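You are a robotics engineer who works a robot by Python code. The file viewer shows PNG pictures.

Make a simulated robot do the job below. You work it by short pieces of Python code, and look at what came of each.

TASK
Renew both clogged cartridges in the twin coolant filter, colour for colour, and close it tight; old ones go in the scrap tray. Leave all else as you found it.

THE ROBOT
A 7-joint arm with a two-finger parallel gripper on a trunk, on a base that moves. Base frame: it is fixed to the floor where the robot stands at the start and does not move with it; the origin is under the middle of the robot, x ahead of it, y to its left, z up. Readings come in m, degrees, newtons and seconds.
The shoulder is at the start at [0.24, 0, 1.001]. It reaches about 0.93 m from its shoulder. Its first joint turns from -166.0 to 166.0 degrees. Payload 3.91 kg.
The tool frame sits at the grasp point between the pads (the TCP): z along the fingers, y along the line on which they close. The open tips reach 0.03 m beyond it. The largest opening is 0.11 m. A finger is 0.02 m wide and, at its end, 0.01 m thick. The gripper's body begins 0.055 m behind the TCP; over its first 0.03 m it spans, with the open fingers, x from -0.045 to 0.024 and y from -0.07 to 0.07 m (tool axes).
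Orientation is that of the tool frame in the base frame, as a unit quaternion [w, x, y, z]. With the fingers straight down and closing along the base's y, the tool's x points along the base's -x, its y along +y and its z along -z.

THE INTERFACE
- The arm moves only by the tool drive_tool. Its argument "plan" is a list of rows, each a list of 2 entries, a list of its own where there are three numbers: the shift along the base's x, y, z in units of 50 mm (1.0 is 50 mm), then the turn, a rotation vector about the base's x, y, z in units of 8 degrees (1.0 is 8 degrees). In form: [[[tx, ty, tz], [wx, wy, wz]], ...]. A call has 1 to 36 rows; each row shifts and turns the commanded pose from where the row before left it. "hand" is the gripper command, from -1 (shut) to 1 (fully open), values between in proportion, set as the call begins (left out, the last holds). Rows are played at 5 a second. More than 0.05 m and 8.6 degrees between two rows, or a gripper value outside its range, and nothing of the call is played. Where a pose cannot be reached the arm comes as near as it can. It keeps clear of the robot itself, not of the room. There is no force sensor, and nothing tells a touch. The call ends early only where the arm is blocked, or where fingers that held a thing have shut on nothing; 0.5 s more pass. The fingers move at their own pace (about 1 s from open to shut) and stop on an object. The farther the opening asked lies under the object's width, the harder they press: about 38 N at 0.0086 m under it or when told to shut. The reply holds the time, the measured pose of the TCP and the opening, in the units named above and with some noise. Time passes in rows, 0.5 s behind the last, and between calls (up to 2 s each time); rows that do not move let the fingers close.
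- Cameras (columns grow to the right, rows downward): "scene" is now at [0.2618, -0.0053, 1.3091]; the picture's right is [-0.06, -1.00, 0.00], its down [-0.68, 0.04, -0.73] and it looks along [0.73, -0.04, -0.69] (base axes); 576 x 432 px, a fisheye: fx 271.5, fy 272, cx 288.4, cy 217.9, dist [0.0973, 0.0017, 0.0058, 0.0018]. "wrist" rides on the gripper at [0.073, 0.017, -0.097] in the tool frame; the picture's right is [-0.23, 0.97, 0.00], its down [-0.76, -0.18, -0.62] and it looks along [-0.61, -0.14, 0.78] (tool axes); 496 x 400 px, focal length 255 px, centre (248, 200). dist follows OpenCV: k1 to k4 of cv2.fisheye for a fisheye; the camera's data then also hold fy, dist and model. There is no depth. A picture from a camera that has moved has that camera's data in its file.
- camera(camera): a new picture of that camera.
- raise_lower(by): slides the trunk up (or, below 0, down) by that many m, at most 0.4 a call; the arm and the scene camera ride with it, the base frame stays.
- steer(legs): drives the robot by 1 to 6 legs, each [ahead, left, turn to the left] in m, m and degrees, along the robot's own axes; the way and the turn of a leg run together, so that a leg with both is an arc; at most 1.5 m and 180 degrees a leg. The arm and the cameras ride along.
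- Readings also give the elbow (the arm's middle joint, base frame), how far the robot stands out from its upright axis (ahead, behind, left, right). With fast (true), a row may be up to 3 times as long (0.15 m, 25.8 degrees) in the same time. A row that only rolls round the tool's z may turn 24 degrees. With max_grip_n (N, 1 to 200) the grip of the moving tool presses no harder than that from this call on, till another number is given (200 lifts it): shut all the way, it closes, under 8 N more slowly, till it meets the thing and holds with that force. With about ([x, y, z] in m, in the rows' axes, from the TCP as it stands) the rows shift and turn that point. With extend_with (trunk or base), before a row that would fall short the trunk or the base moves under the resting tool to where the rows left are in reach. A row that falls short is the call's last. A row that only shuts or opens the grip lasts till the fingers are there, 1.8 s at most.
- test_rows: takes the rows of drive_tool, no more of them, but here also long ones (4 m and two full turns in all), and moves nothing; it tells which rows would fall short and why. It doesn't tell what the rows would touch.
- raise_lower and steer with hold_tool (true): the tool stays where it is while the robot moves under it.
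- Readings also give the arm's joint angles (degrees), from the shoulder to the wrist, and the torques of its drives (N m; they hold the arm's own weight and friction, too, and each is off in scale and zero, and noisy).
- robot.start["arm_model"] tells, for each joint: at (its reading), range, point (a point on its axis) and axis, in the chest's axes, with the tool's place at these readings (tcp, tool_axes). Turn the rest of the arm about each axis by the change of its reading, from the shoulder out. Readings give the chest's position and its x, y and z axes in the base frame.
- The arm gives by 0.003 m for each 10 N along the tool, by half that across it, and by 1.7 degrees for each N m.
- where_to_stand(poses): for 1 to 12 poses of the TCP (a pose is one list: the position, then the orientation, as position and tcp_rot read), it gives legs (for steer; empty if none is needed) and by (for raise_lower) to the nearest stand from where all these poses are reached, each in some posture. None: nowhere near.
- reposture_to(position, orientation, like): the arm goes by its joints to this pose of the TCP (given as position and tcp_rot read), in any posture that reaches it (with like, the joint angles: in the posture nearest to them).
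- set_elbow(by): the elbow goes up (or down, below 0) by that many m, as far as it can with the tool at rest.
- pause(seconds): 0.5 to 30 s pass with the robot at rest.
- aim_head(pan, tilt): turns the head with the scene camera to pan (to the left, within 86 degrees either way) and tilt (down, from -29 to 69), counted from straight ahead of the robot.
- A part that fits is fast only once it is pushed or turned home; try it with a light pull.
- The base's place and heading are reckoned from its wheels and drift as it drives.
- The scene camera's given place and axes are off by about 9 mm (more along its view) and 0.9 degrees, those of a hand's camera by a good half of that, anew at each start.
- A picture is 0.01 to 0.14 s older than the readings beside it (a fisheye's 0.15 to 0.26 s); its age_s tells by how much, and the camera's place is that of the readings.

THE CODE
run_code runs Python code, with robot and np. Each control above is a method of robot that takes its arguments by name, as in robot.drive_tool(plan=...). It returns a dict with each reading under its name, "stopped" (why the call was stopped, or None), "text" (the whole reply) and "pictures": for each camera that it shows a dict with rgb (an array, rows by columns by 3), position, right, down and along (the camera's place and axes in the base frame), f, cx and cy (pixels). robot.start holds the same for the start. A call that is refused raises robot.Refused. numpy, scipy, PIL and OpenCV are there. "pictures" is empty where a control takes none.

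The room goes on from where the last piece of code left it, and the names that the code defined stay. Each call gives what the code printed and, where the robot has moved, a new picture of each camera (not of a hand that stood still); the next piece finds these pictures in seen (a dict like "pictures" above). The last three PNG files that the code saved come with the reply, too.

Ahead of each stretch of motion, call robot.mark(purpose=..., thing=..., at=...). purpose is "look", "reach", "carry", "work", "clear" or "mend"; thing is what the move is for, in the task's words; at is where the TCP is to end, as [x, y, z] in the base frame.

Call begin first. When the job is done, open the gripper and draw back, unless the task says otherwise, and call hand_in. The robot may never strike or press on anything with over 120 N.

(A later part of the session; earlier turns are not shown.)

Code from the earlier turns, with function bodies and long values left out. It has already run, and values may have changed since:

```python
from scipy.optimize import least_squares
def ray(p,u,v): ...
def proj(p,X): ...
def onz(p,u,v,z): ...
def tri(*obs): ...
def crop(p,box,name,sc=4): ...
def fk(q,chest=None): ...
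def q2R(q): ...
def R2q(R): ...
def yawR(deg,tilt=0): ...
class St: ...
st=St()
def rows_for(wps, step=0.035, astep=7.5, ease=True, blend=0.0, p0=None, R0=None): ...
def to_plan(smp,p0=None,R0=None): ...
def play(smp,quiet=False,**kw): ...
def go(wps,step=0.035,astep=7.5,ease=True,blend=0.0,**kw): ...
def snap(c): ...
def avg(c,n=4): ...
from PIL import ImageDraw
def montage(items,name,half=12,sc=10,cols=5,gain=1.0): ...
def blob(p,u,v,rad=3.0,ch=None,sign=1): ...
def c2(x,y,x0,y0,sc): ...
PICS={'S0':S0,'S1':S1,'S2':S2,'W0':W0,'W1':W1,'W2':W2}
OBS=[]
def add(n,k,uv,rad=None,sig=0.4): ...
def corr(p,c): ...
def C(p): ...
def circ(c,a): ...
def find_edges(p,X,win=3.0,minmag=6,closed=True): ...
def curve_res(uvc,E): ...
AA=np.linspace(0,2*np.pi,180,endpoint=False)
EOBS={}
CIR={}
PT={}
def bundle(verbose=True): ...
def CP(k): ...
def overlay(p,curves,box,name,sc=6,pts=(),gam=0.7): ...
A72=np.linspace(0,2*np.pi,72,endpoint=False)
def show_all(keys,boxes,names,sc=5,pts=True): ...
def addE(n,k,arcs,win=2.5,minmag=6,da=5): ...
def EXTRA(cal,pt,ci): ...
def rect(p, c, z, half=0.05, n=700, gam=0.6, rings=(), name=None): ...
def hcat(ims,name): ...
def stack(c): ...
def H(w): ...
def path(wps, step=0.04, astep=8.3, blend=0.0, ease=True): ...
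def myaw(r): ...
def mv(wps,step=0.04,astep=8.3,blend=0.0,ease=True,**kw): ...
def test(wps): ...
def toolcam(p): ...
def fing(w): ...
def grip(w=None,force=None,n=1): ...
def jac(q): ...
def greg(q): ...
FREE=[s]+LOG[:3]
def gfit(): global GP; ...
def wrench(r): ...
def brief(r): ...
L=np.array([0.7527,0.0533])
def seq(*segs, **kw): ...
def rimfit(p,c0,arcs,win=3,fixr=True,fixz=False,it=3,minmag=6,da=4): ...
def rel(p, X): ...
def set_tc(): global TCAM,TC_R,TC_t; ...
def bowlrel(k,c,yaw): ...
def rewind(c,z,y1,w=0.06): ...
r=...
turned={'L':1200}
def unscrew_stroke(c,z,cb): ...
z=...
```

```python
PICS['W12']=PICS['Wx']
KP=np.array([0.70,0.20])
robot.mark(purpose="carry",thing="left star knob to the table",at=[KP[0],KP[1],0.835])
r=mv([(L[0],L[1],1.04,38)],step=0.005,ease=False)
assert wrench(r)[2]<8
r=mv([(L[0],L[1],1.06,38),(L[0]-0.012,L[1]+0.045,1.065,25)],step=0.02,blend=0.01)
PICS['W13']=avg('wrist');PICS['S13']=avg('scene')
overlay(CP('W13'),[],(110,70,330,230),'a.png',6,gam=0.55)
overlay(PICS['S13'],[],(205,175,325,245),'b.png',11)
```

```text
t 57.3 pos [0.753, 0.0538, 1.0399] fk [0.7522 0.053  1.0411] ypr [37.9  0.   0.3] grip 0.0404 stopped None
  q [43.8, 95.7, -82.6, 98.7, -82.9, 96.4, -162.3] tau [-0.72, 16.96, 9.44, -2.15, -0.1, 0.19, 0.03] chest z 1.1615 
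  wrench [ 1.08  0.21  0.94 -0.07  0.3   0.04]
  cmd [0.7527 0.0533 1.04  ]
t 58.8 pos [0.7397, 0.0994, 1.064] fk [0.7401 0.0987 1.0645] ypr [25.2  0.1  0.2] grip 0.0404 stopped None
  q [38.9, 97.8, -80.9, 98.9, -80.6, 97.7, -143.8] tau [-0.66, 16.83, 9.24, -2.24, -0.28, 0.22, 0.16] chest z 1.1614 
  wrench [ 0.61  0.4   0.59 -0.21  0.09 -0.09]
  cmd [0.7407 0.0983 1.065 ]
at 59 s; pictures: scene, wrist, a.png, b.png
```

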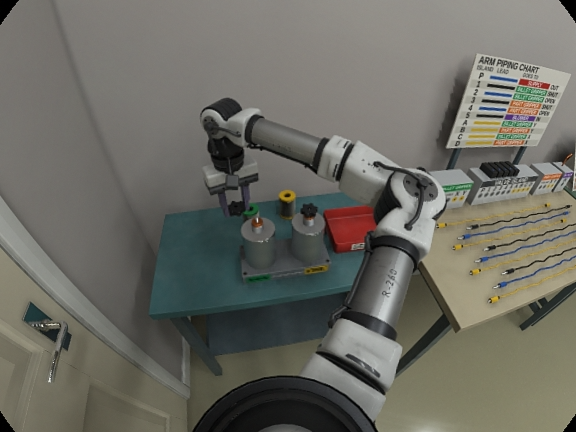

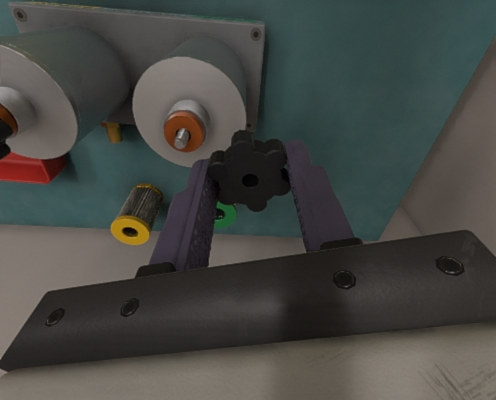

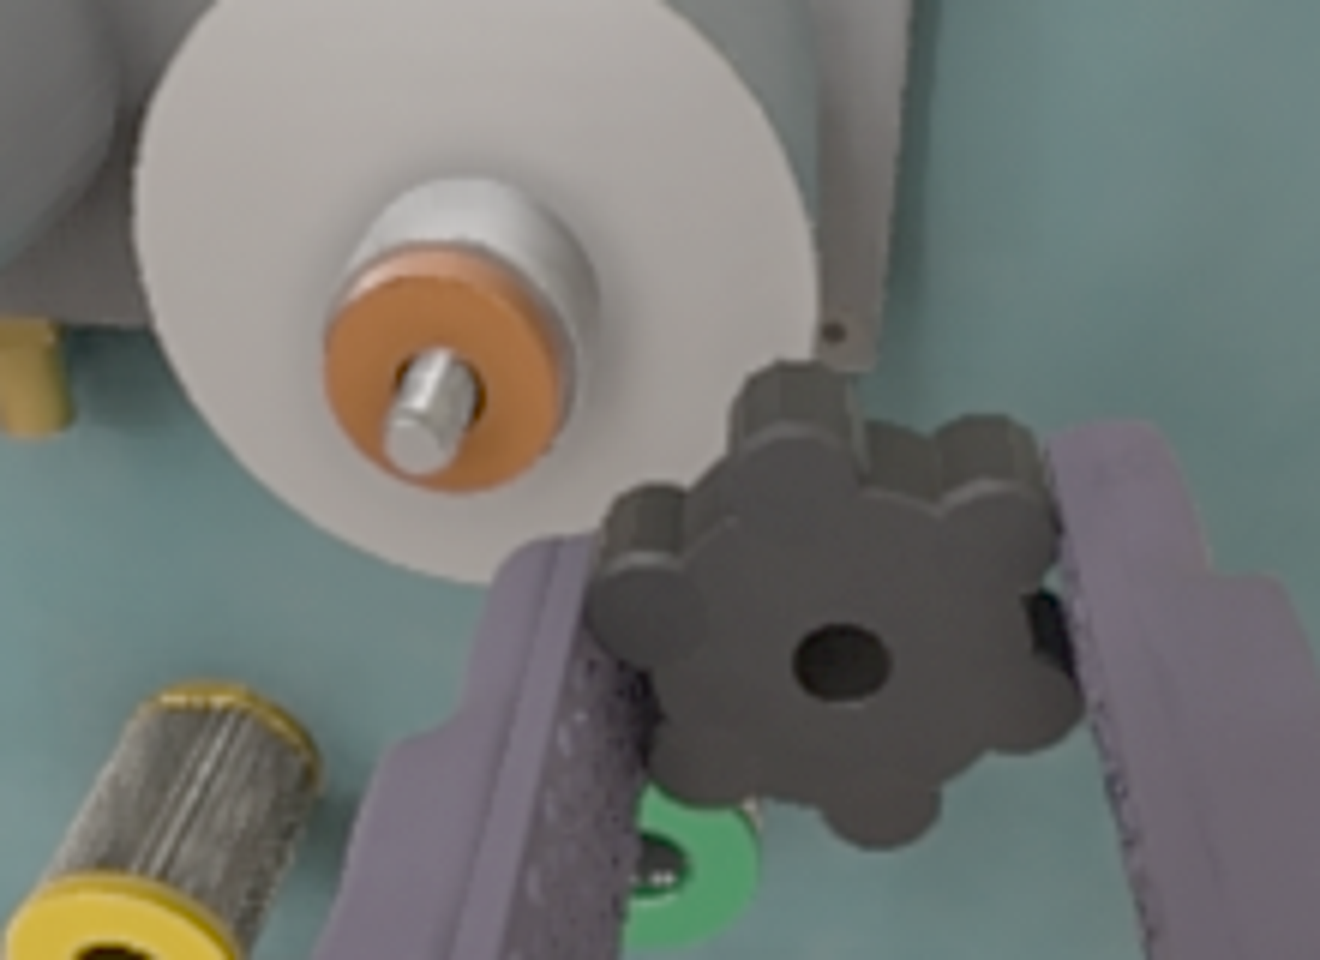

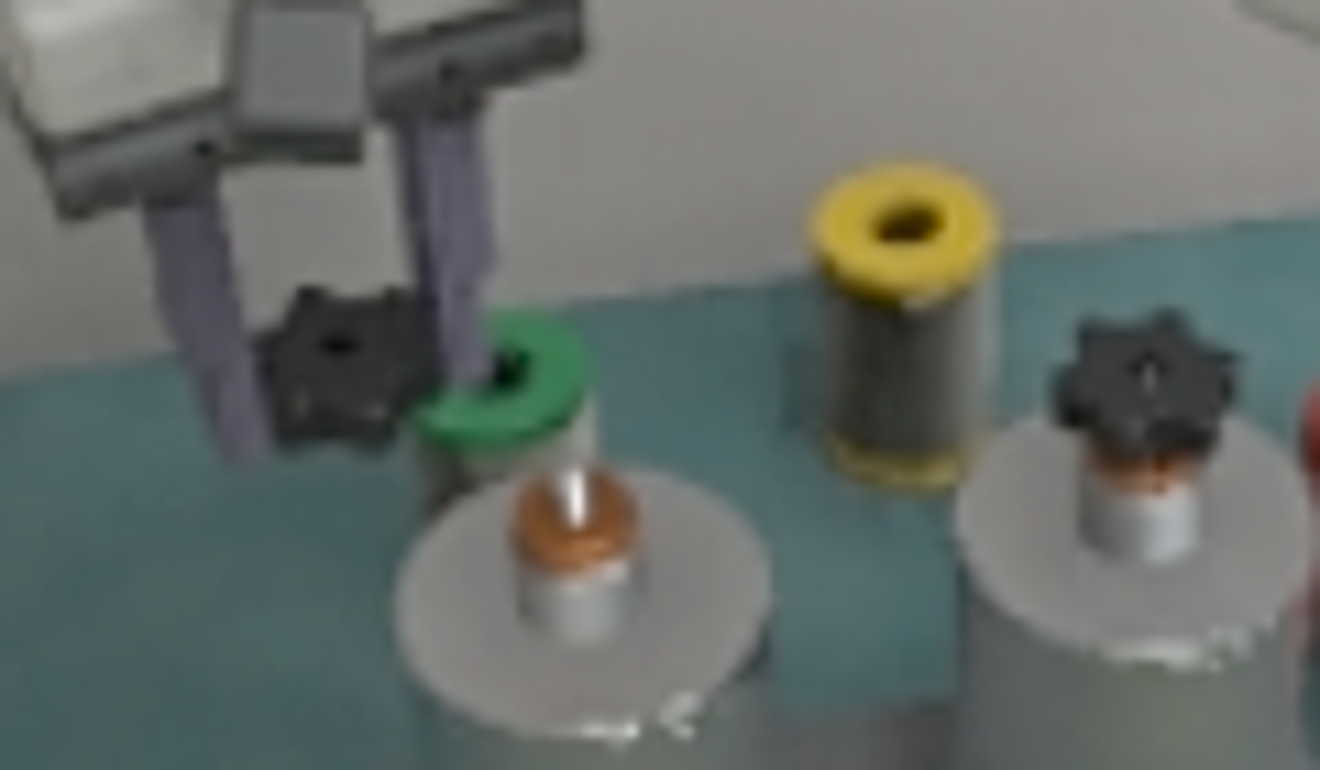

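```python
def bundle_src(): pass
for k,y in (('W4',-262),('W5',-262),('W6',-172),('W7',38),('W8',-262),('W9',38),('W10',38),('W11',38)):
    for it in range(1):
        cc=rimfit(C(PICS[k]),CIR['bL'],[(80+y,290+y)])[0]
        EOBS[('bL',k)]=find_edges(C(PICS[k]),circ(cc,np.radians(np.arange(80+y,290+y,5))),1.5,6,False)[0]
cc=rimfit(C(PICS['W13']),CIR['bL'],[(90,380)])[0];EOBS[('bL','W13')]=find_edges(C(PICS['W13']),circ(cc,np.radians(np.arange(90,380,5))),1.5,6,False)[0]
new=[]
for n,k,rad in (('sFL','W7',3),('sFL','W9',3),('sFL','W10',3),('sFL','W11',3),('sFL','W13',3),('sFR','W13',3),('sBL','W13',3),('sBL','W6',3)):
    add(n,k,proj(C(PICS[k]),PT[n])[0],rad);new.append(OBS[-1])
for k in ('W7','W9','W13'):
    cc=rimfit(C(PICS[k]),CIR['cy'],[(-95,50)],fixz=True)[0];EOBS[('cy',k)]=find_edges(C(PICS[k]),circ(cc,np.radians(np.arange(-95,50,5))),1.5,6,False)[0]
for k in ('W4','W5'):
    cc=rimfit(C(PICS[k]),CIR['cg'],[(-30,110)],fixz=True)[0];EOBS[('cg',k)]=find_edges(C(PICS[k]),circ(cc,np.radians(np.arange(-30,110,5))),1.5,6,False)[0]
bundle()
montage([(o[0]+o[1],PICS[o[1]],o[2],o[3]) for o in new],'a.png',cols=8,gain=1.5,half=8)
c=CIR['bL']
def stack(c): return [circ([c[0],c[1],z,r_],A72) for z,r_ in ((0.960,0.015),(0.982,0.015),(0.990,0.0135),(0.990,0.0053),(1.005,0.003))]
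hcat([overlay(CP('W13'),stack(c),(155,92,220,160),None,12),overlay(CP('W12'),stack(CIR['bR']),(0,35,65,125),None,9)],'b.png')
```

```text
edge bL W2 55 mean -0.00 sd 0.25
  edge bR W2 51 mean -0.01 sd 0.24
  edge bL W1 34 mean -0.00 sd 0.19
  edge bL S2 42 mean -0.01 sd 0.17
  edge bR S2 41 mean -0.08 sd 0.36
  edge cg W2 33 mean 0.04 sd 0.18
  edge cy W2 33 mean -0.03 sd 0.11
  edge bL W3 53 mean -0.03 sd 0.19
  edge cg W3 33 mean 0.00 sd 0.18
  edge bL W4 42 mean 0.03 sd 0.20
  edge bL W5 41 mean -0.00 sd 0.28
  edge bL W6 41 mean 0.01 sd 0.28
  edge bL W7 41 mean -0.02 sd 0.28
  edge bL W8 42 mean -0.04 sd 0.20
  edge bL W9 41 mean 0.01 sd 0.33
  edge bL W10 41 mean 0.03 sd 0.29
  edge bL W11 41 mean 0.06 sd 0.29
  edge bL W13 56 mean -0.01 sd 0.18
  edge cy W7 29 mean 0.01 sd 0.10
  edge cy W9 29 mean -0.02 sd 0.12
  edge cy W13 29 mean 0.01 sd 0.10
  edge cg W4 28 mean -0.03 sd 0.12
  edge cg W5 28 mean 0.01 sd 0.16
cost 66.45368135114504
W [-0.0019  0.0001 -0.0006 -0.0034  0.0064  0.0004 -0.0004] sd [0.0004 0.002  0.0025 0.0014 0.0015 0.0019 0.0022]
S [ 0.0005  0.0029 -0.0053 -0.0076 -0.0089 -0.005  -0.0006] sd [0.003  0.0034 0.0037 0.0044 0.0043 0.0033 0.0029]
gN [0.9123 0.0907 0.8896] sd [0.0009 0.0006 0.0034]
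kL [0.7524 0.0539 1.0082] sd [0.0005 0.0005 0.0033]
sBL [0.7945 0.1124 0.8408] sd [0.0004 0.0004 0.0033]
sFL [0.6954 0.0985 0.8408] sd [0.0004 0.0004 0.0033]
sFR [ 0.7291 -0.1387  0.8408] sd [0.0007 0.0008 0.0033]
yN [ 0.9757 -0.0324  0.8897] sd [0.0014 0.0008 0.0035]
bL [0.7523 0.0538 0.9599 0.0449] sd [0.0003 0.0003 0.0032 0.0002]
bR [ 0.7713 -0.0807  0.9599  0.0449] sd [0.0006 0.0006 0.0032 0.0002]
cg [0.9124 0.0907 0.8897 0.0277] sd [0.0008 0.0006 0.0034 0.0002]
cy [ 0.9758 -0.0323  0.8898  0.0277] sd [0.0014 0.0007 0.0035 0.0003]
at 59 s; pictures: a.png, b.png
```

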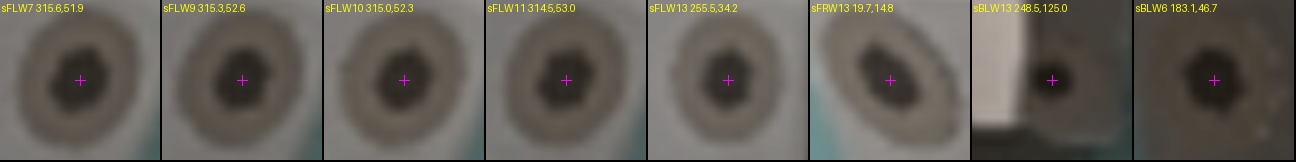

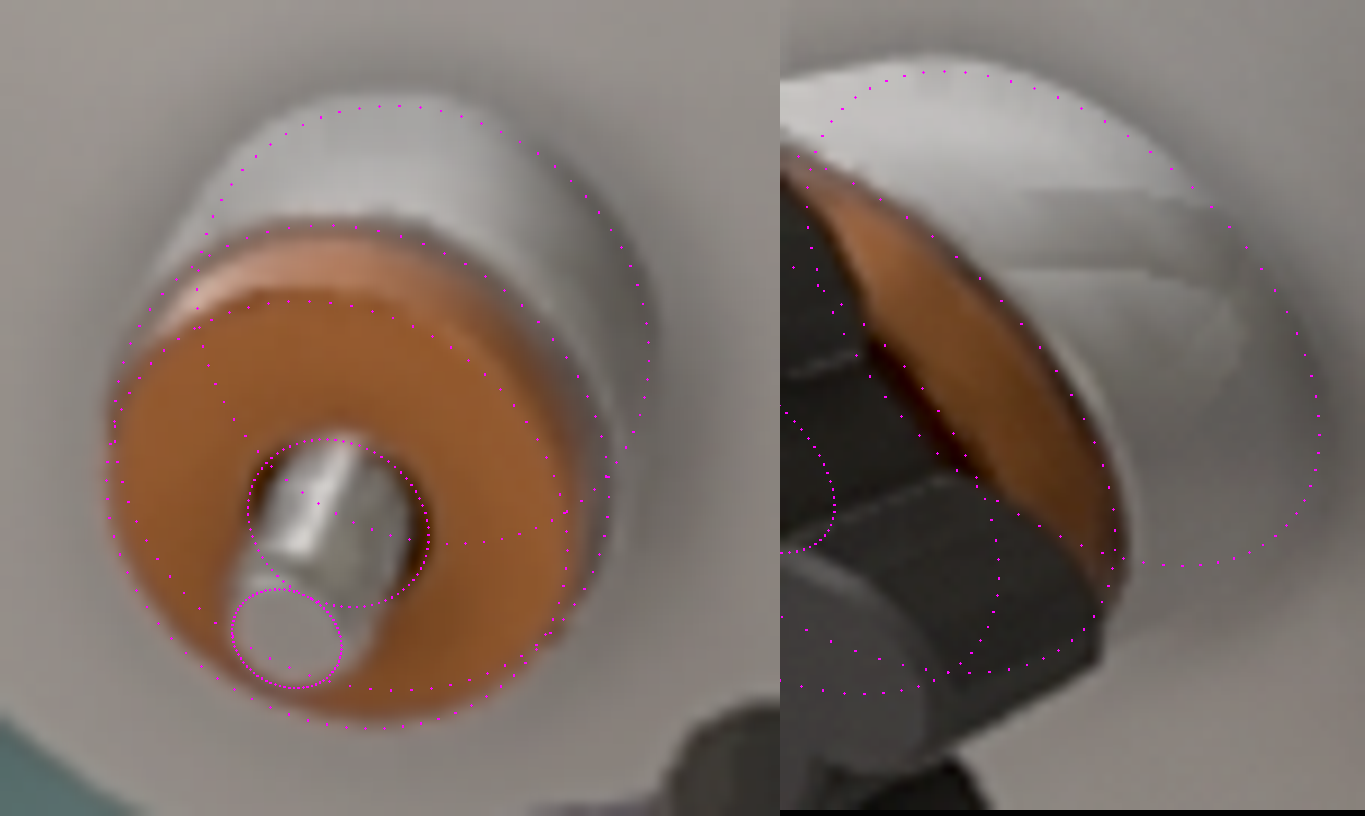

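```python
def zfit(p,c,arcs,win=2,minmag=4,free=(2,)):
    c=np.array(c,float);free=list(free)
    for i in range(3):
        E=np.concatenate([find_edges(p,circ(c,np.radians(np.arange(a0,a1+.1,4))),win,minmag,False)[0] for a0,a1 in arcs])
        def f(x):
            cc=c.copy();cc[free]=x;return curve_res(proj(p,circ(cc,AA)),E)
        sol=least_squares(f,c[free],x_scale=.001,loss='cauchy',f_scale=0.4);c[free]=sol.x
    return c,len(E),round(float(np.median(np.abs(sol.fun))),2)
print('washer top',zfit(CP('W13'),[*CIR['bL'][:2],0.9895,0.014],[(0,280)],free=(0,1,2,3)),zfit(CP('W13'),[*CIR['bL'][:2],0.9895,0.014],[(0,280)],free=(2,3)))
g=CIR['cg'];y_=CIR['cy']
hcat([overlay(CP('W4'),[circ([g[0],g[1],z,0.028],A72) for z in (0.80,0.8897)],(55,85,165,185),None,6,gam=0.5),overlay(CP('W13'),[circ([y_[0],y_[1],z,0.028],A72) for z in (0.80,0.8897)],(100,175,175,250),None,8,gam=0.5)],'a.png')
im=rect(CP('S2'),(0.85,0.0),0.80,0.5,1200,gam=0.8);d=ImageDraw.Draw(im)
for x in np.arange(0.5,1.21,0.1):
    for y in np.arange(-0.4,0.41,0.1):
        u=600-y*1200;v=600-(x-0.85)*1200;d.ellipse([u-2,v-2,u+2,v+2],fill='yellow');d.text((u+3,v),'%.1f,%.1f'%(x,y),fill='yellow')
im.crop((0,150,1200,1000)).save('b.png')
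```

```text
washer top (array([  8.2999,  -2.4338, -14.3373,   1.2457]), 69, 0.13) (array([0.7523, 0.0538, 0.9887, 0.0139]), 69, 0.14)
at 59 s; pictures: a.png, b.png
```

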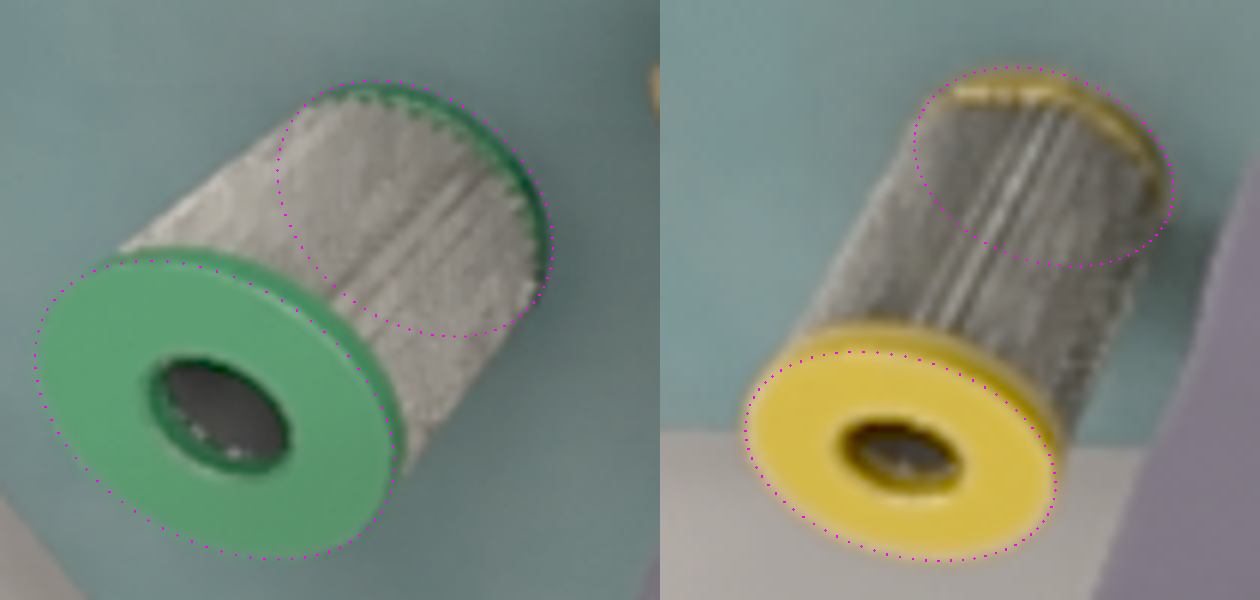

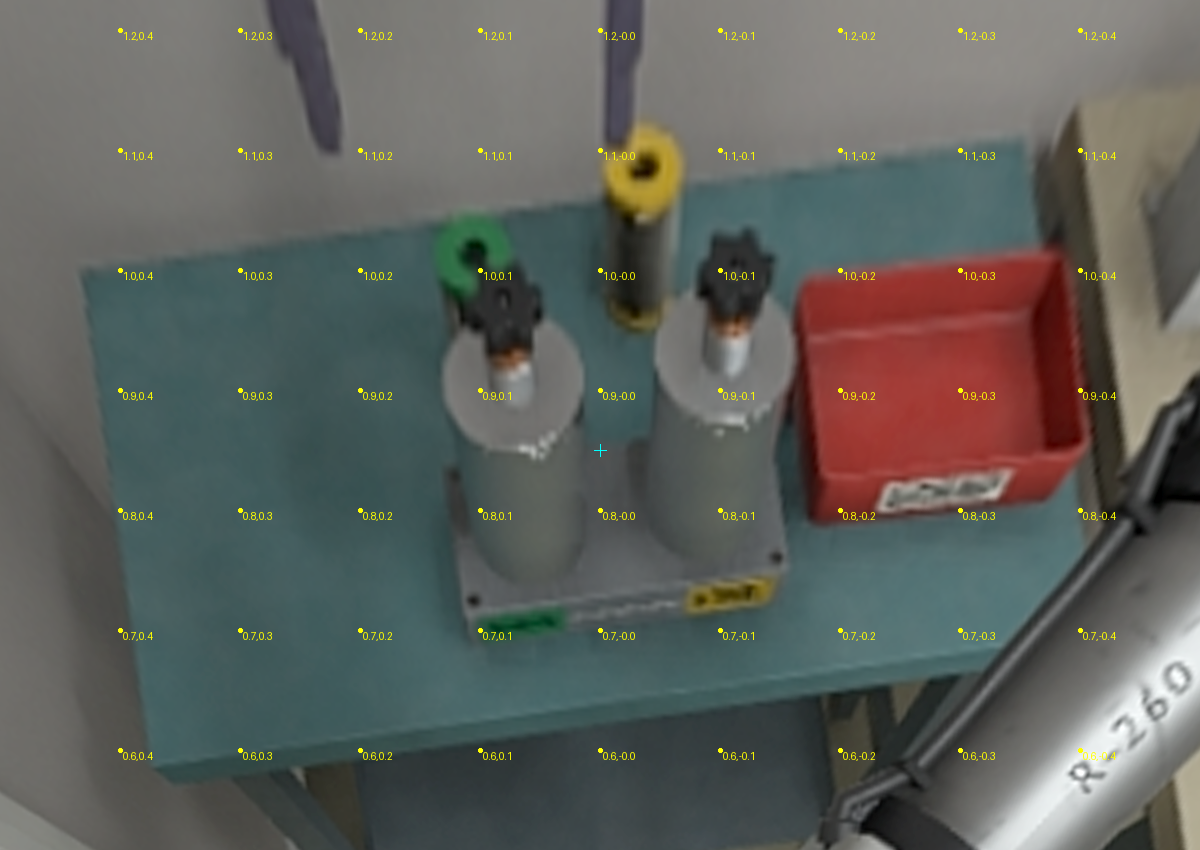

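```python
KP=np.array([0.70,0.22])
robot.mark(purpose="carry",thing="left star knob to the table",at=[KP[0],KP[1],0.834])
r=seq(([(KP[0],KP[1],1.03,25),(KP[0],KP[1],0.846,25)],dict(step=0.042,blend=0.08)),([(KP[0],KP[1],0.8335,25)],dict(step=0.005,ease=False)))
PICS['W14']=avg('wrist')
hcat([overlay(CP(k),[],(170,80,340,270),None,4,gam=0.55) for k in('W13','W14')],'a.png')
```

```text
t 61.6 pos [0.6996, 0.2197, 0.8326] fk [0.6991 0.219  0.8341] ypr [25.2  0.1  0.1] grip 0.0404 stopped None
  q [24.3, 82.3, -101.3, 98.4, -99.2, 80.0, -129.5] tau [-0.35, 15.91, 9.2, -0.17, -0.11, 0.05, 0.06] chest z 1.162 
  wrench [ 0.68  0.23 -0.74  0.02  0.17  0.01]
  cmd [0.7    0.22   0.8335]
at 62 s; pictures: scene, wrist, a.png
```

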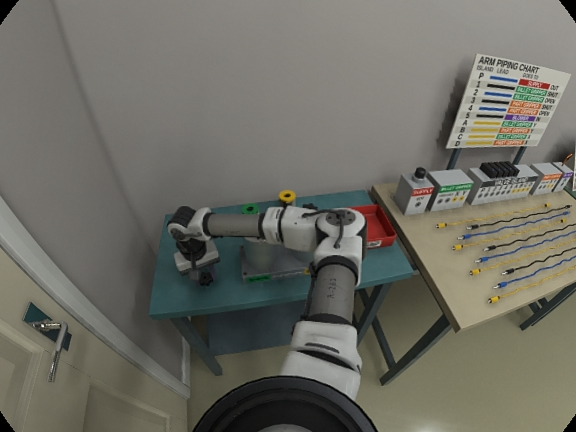

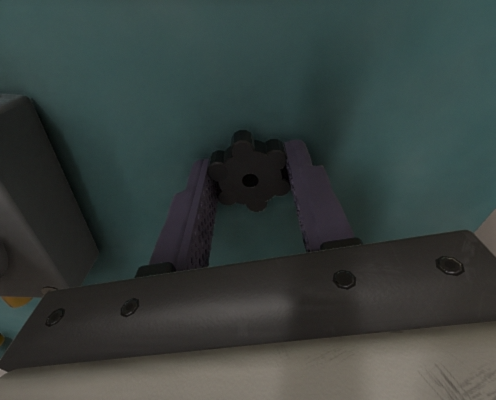

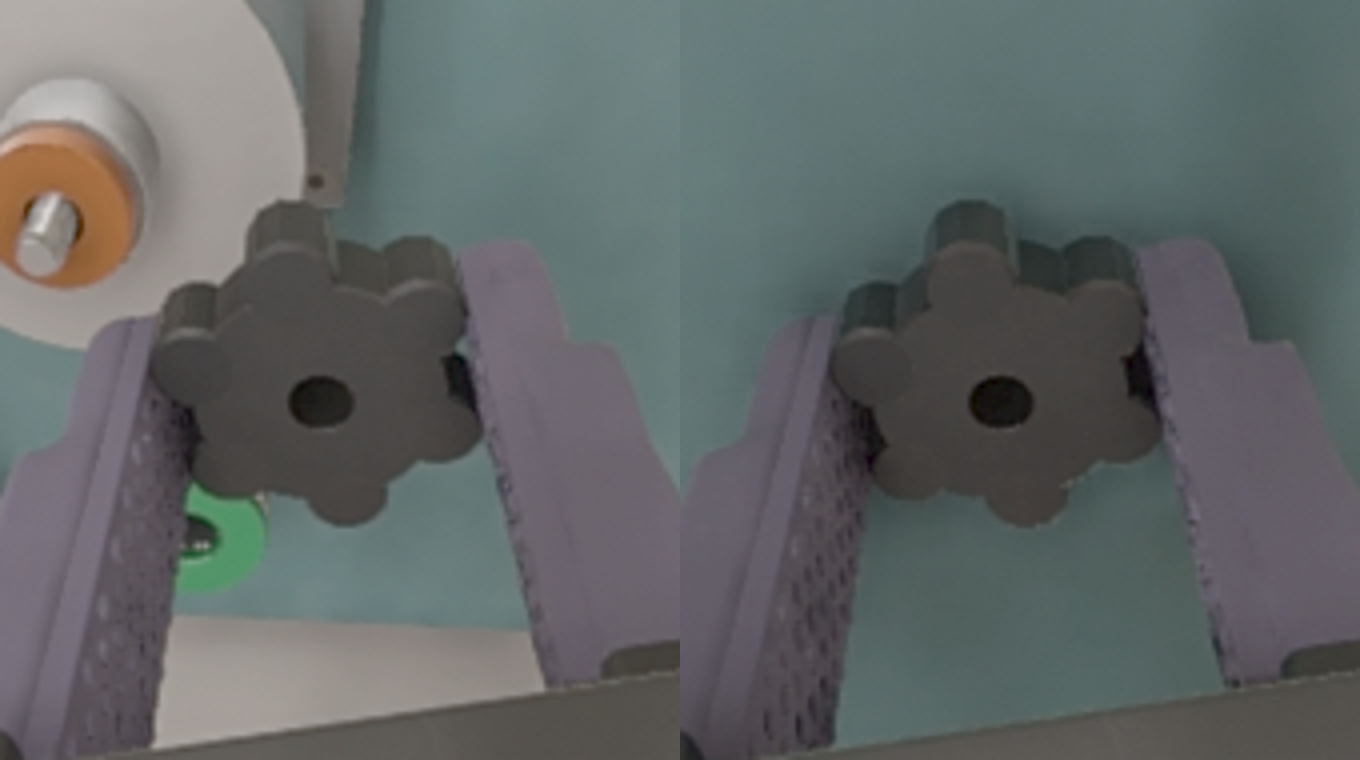

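```python
FREE.append(r);gfit()
def touch(dz=0.0015,n=3,thr=-2.5):
    for i in range(n):
        r=play([(st.p-[0,0,dz],st.R)])
        if wrench(r)[2]<thr: return r
    print('NO TOUCH');return r
r=touch()
zK=st.p[2]
robot.mark(purpose="clear",thing="left star knob",at=[KP[0],KP[1],0.9])
r=grip(0.06)
PICS['W15']=avg('wrist')
hcat([overlay(CP(k),[],(170,80,340,270),None,4,gam=0.55) for k in('W14','W15')],'a.png')
```

```text
t 62.0 pos [0.6996, 0.2197, 0.8326] fk [0.6989 0.2189 0.8341] ypr [25.2  0.1  0.2] grip 0.0404 stopped None
  q [24.3, 82.3, -101.3, 98.4, -99.2, 80.0, -129.5] tau [-0.37, 14.73, 7.83, -0.75, -0.33, -0.09, 0.04] chest z 1.162 
  wrench [ 1.39  0.64 -4.81  0.    0.07  0.03]
  cmd [0.7   0.22  0.832]
t 62.8 pos [0.699, 0.2188, 0.832] fk [0.6986 0.219  0.8321] ypr [25.2  0.1  0.2] grip 0.0603 stopped None
  q [24.3, 82.2, -101.5, 98.4, -99.3, 79.8, -129.5] tau [-0.24, 16.83, 9.07, 0.25, -0.17, 0.14, 0.16] chest z 1.1619 
  wrench [-0.95 -0.43  0.69  0.   -0.19 -0.08]
  cmd [0.7   0.22  0.832]
at 63 s; pictures: scene, wrist, a.png
```

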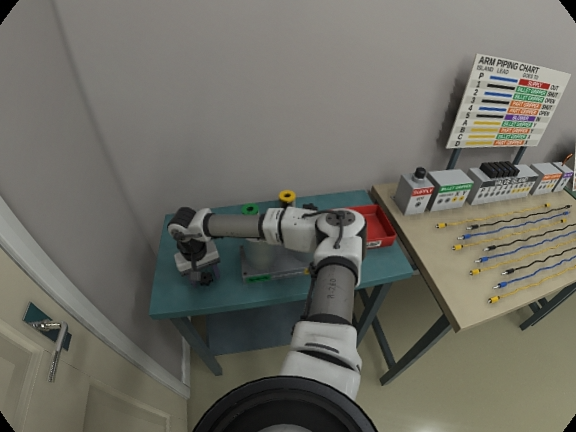

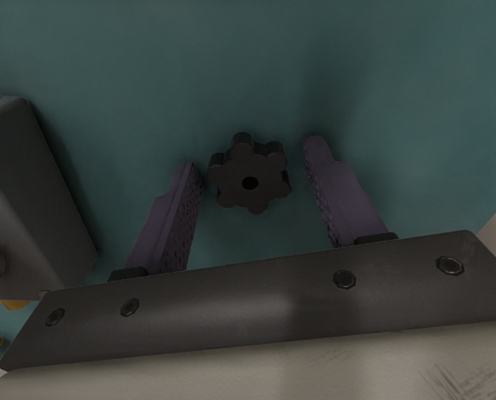

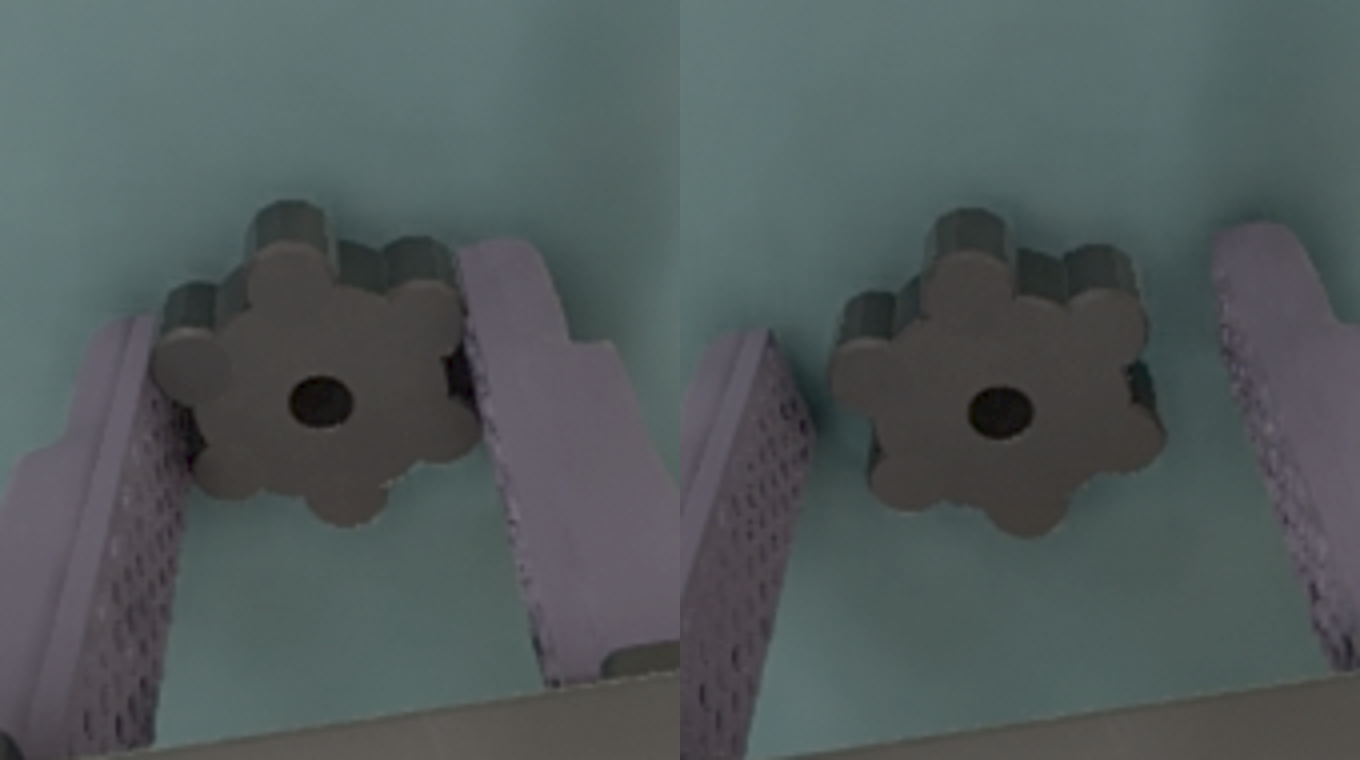

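```python
FREE.append(r);gfit()
robot.mark(purpose="reach",thing="left filter bowl",at=[L[0],L[1],0.9935])
r=seq(([(KP[0],KP[1],1.065,25),(L[0],L[1],1.065,25),(L[0],L[1],1.02,25)],dict(step=0.042,blend=0.06)),([(L[0],L[1],0.9935,25)],dict(step=0.014,ease=False)))
FREE.append(r);gfit()
PICS['W16']=avg('wrist');bowlrel('W16',CIR['bL'],25)
r=grip()
PICS['W17']=avg('wrist');bowlrel('W17',CIR['bL'],25)
hcat([overlay(CP(k),[],(170,80,340,270),None,4,gam=0.55) for k in('W16','W17')],'a.png')
```

```text
t 66.0 pos [0.7516, 0.0538, 0.9943] fk [0.7518 0.0542 0.9934] ypr [25.3  0.1  0.2] grip 0.0603 stopped None
  q [44.2, 92.2, -86.4, 100.1, -87.0, 93.1, -149.1] tau [-0.16, 16.59, 9.72, -0.86, -0.22, 0.12, 0.11] chest z 1.1609 
  wrench [-1.07 -0.09  0.55 -0.02 -0.21 -0.03]
  cmd [0.7527 0.0533 0.9935]
W16 bowl [0.7518 0.0529 0.9604 0.0449] in tool [ 0.0004 -0.0003  0.0327] 49 0.16
t 67.0 pos [0.7515, 0.0535, 0.9945] fk [0.7517 0.0542 0.9934] ypr [25.3  0.1  0.2] grip 0.0302 stopped None
  q [44.2, 92.2, -86.4, 100.1, -87.0, 93.1, -149.1] tau [-0.75, 16.31, 9.57, -1.29, -0.03, 0.07, 0.16] chest z 1.1609 
  wrench [ 0.25  0.74  0.13 -0.03  0.14 -0.08]
  cmd [0.7527 0.0533 0.9935]
W17 bowl [0.7518 0.0531 0.96   0.0449] in tool [0.0001 0.     0.0334] 52 0.13
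at 67 s; pictures: scene, wrist, a.png
```

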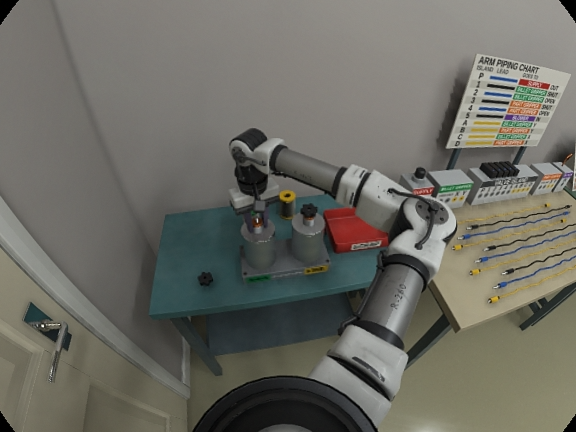

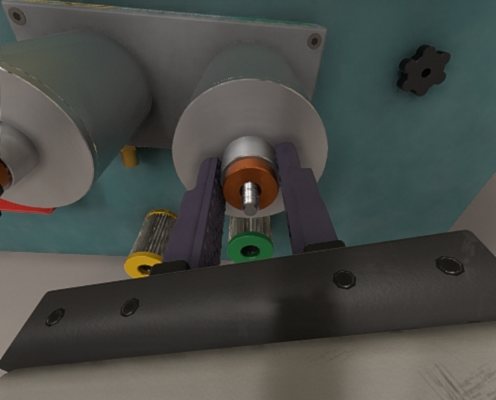

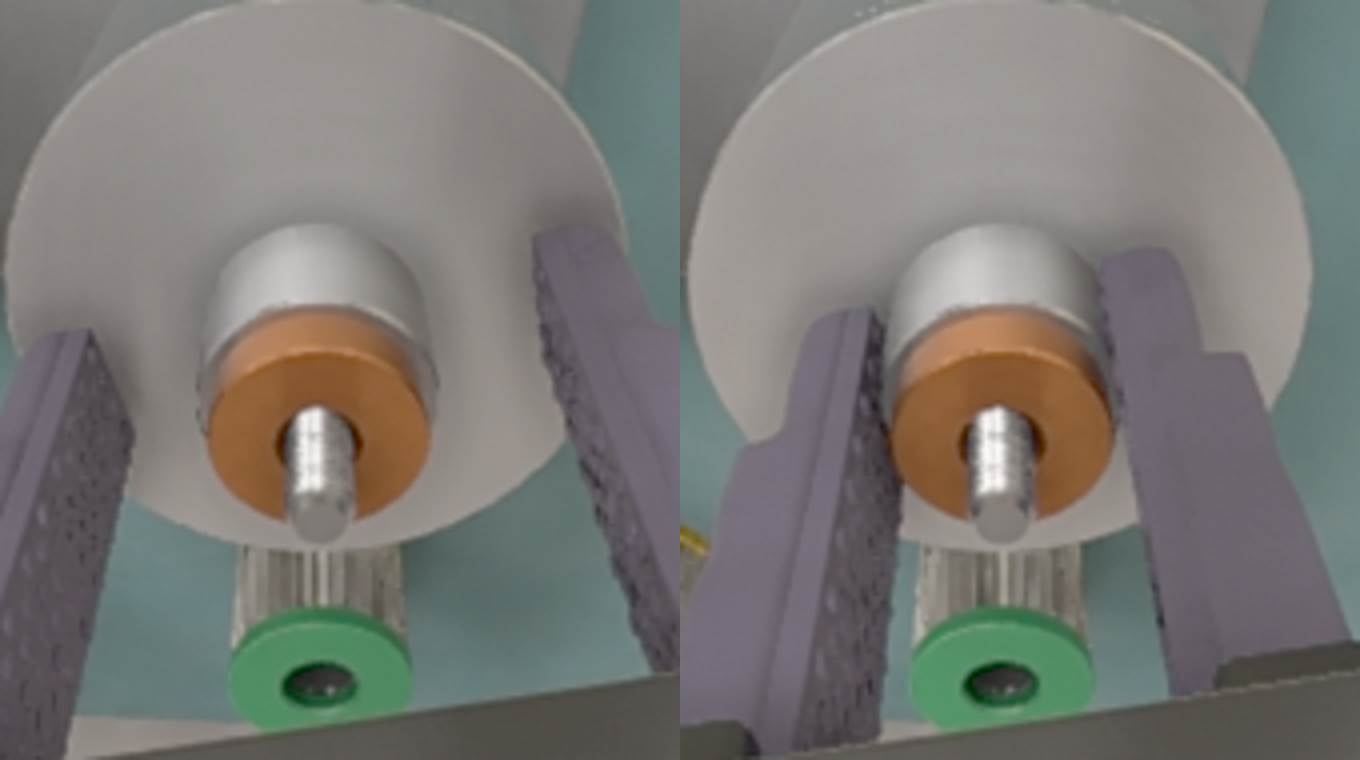

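```python
BP=np.array([0.81,0.25])
robot.mark(purpose="carry",thing="left filter bowl with its washer to the table",at=[BP[0],BP[1],0.953])
r=mv([(L[0],L[1],1.0005,25)],step=0.0035,ease=False)
assert wrench(r)[2]<12
r=seq(([(L[0],L[1],1.025,25)],dict(step=0.0125,ease=False)),([(L[0],L[1],1.18,25)],dict(step=0.028)))
PICS['W18']=avg('wrist');PICS['S18']=avg('scene')
hcat([overlay(CP(k),[],(170,80,340,270),None,4,gam=0.55) for k in('W17','W18')],'a.png')
overlay(CP('S18'),[circ([L[0],L[1],z,0.045],A72) for z in (0.8408+0.1865,0.96+0.1865)],(200,150,340,290),'b.png',7)
```

```text
t 67.7 pos [0.752, 0.0536, 0.9991] fk [0.7521 0.0536 0.9984] ypr [25.2  0.1  0.2] grip 0.0296 stopped None
  q [44.2, 92.6, -86.0, 100.0, -86.6, 93.5, -149.1] tau [-0.77, 18.77, 11.81, -1.81, -0.06, 0.3, 0.19] chest z 1.1608 
  wrench [ 0.66  0.4   6.68 -0.16  0.3  -0.11]
  cmd [0.7527 0.0533 1.0005]
t 69.9 pos [0.7518, 0.0546, 1.1813] fk [0.7518 0.0547 1.1806] ypr [25.2  0.1  0.2] grip 0.0296 stopped None
  q [41.8, 108.6, -74.9, 89.3, -70.8, 104.5, -152.7] tau [-0.68, 18.05, 9.9, -3.02, -0.27, 0.03, 0.11] chest z 1.1607 
  wrench [-0.2   0.81  3.56 -0.16 -0.14 -0.03]
  cmd [0.7527 0.0533 1.18  ]
at 70 s; pictures: scene, wrist, a.png, b.png
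```

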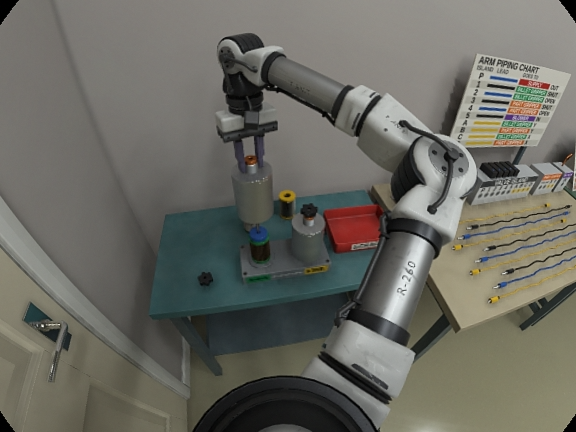

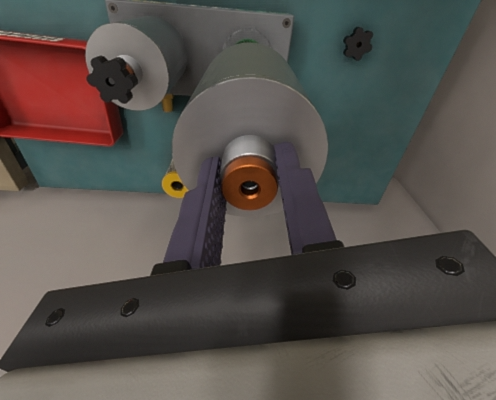

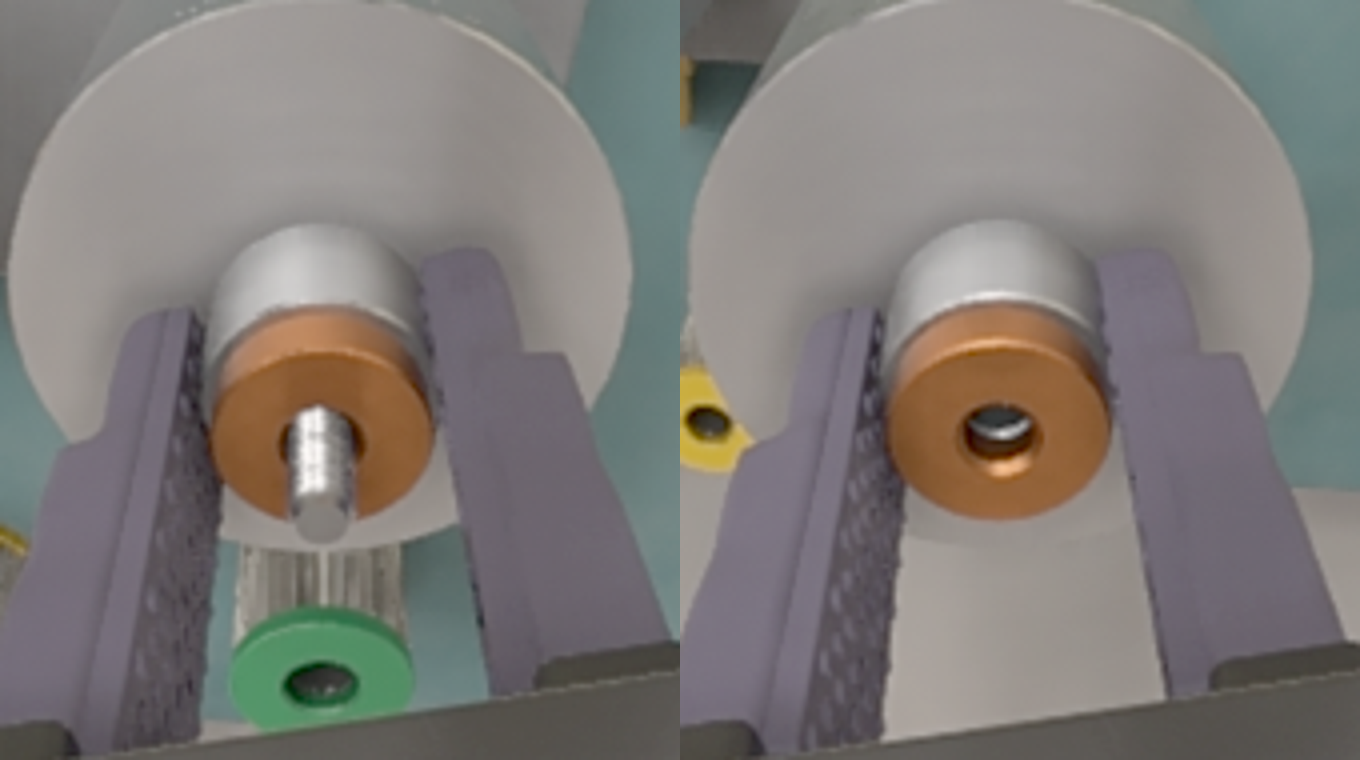

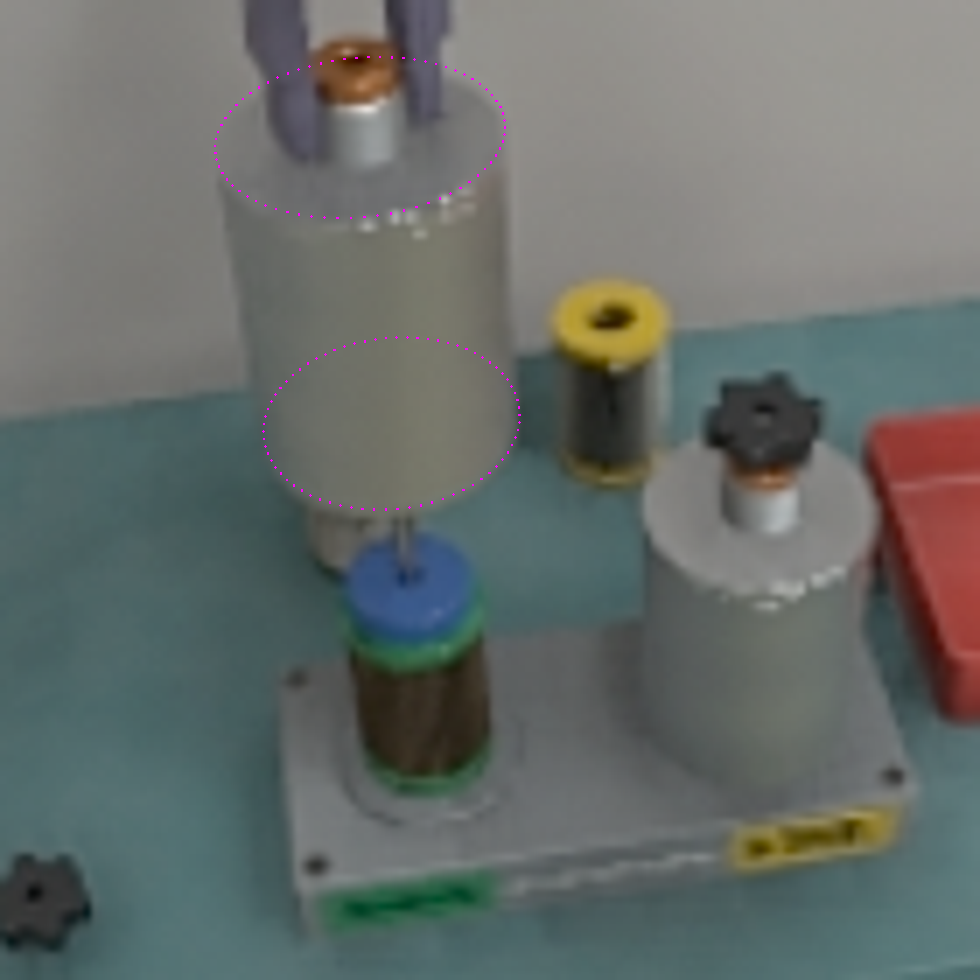

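```python
BP=np.array([0.84,0.26])
robot.mark(purpose="carry",thing="left filter bowl with its washer to the table",at=[BP[0],BP[1],0.9535])
r=seq(([(BP[0],BP[1],1.18,25),(BP[0],BP[1],0.965,25)],dict(step=0.028,blend=0.10)),([(BP[0],BP[1],0.9535,25)],dict(step=0.004,ease=False)))
PICS['W19']=avg('wrist');PICS['S19']=avg('scene')
hcat([overlay(CP(k),[],(170,80,340,270),None,4,gam=0.55) for k in('W18','W19')],'a.png')
```

```text
t 74.1 pos [0.8395, 0.2599, 0.9543] fk [0.8397 0.2611 0.954 ] ypr [25.2  0.1  0.1] grip 0.0296 stopped None
  q [7.4, 92.2, -94.0, 61.8, -86.0, 87.5, -150.9] tau [-0.01, 21.88, 8.53, -1.53, -0.13, 0.12, 0.08] chest z 1.1609 
  wrench [-0.06 -0.41  1.36  0.09  0.03  0.  ]
  cmd [0.84   0.26   0.9535]
at 74 s; pictures: scene, wrist, a.png
```

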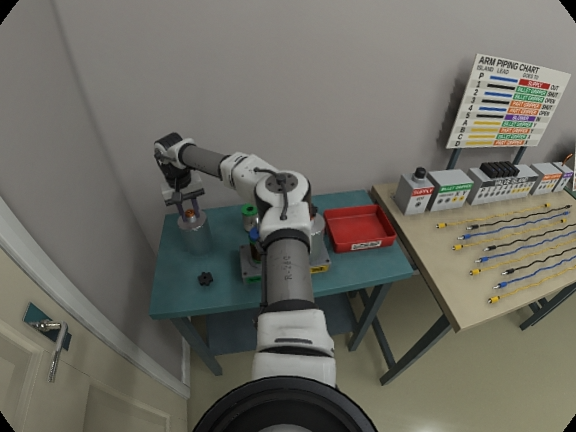

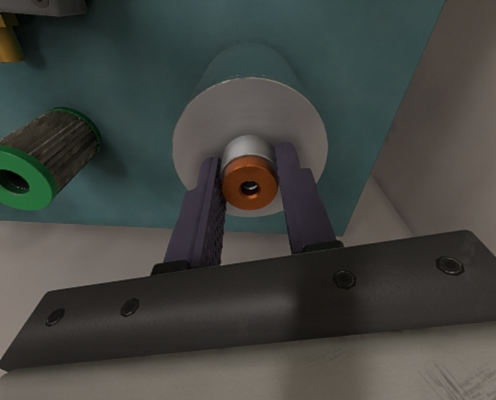

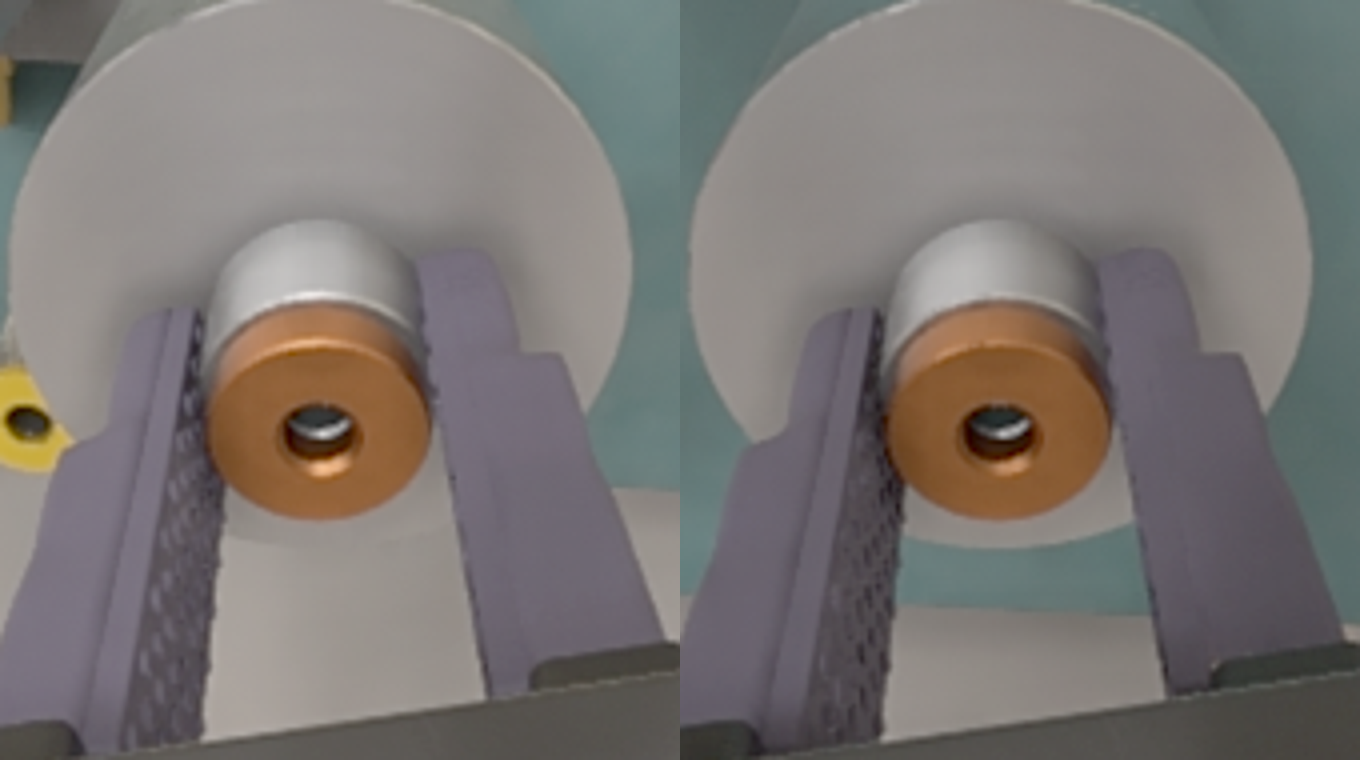

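```python
r=touch(0.001,3,-0.5)
zB=st.p[2]
robot.mark(purpose="clear",thing="left filter bowl",at=[BP[0],BP[1],1.02])
r=grip(0.072)
PICS['W20']=avg('wrist');bowlrel('W20',[*BP,0.9205,0.0449],25)
robot.mark(purpose="reach",thing="blue plate on the old green cartridge",at=[L[0],L[1],0.965])
r=mv([(BP[0],BP[1],1.055,25),(L[0],L[1],1.055,25)],step=0.04,blend=0.05)
FREE.append(r);gfit()
PICS['W21']=avg('wrist');PICS['S21']=avg('scene')
overlay(CP('W21'),[],(170,30,340,190),'a.png',6,gam=0.55)
overlay(CP('S21'),[],(160,190,340,290),'b.png',7)
```

```text
t 74.8 pos [0.8391, 0.2599, 0.9543] fk [0.8388 0.2608 0.9533] ypr [25.2  0.   0. ] grip 0.0296 stopped None
  q [7.5, 92.2, -94.1, 62.1, -86.1, 87.4, -150.7] tau [-0.63, 19.38, 7.46, -0.53, 0.25, 0.5, 0.06] chest z 1.1609 
  wrench [-3.11 -0.65 -1.88  0.06 -0.04  0.02]
  cmd [0.84   0.26   0.9525]
t 75.7 pos [0.8394, 0.2605, 0.9516] fk [0.8387 0.2618 0.9517] ypr [25.3  0.1 -0.1] grip 0.0715 stopped None
  q [7.3, 92.1, -94.2, 61.9, -86.1, 87.4, -150.8] tau [-0.45, 21.87, 8.24, -1.14, -0.12, 0.12, 0.06] chest z 1.1608 
  wrench [-0.69  0.01  1.    0.01 -0.07  0.03]
  cmd [0.84   0.26   0.9525]
W20 bowl [0.8396 0.2609 0.9208 0.0449] in tool [0.0001 0.0003 0.031 ] 43 0.1
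t 78.1 pos [0.7533, 0.0529, 1.0563] fk [0.7522 0.0536 1.0553] ypr [25.2  0.   0. ] grip 0.0715 stopped None
  q [44.1, 100.3, -84.4, 98.2, -79.0, 94.0, -150.2] tau [-0.53, 16.43, 8.98, -2.8, -0.08, 0.11, 0.11] chest z 1.1608 
  wrench [ 1.26  0.16 -0.07  0.01  0.3  -0.03]
  cmd [0.7527 0.0533 1.055 ]
at 78 s; pictures: scene, wrist, a.png, b.png
```

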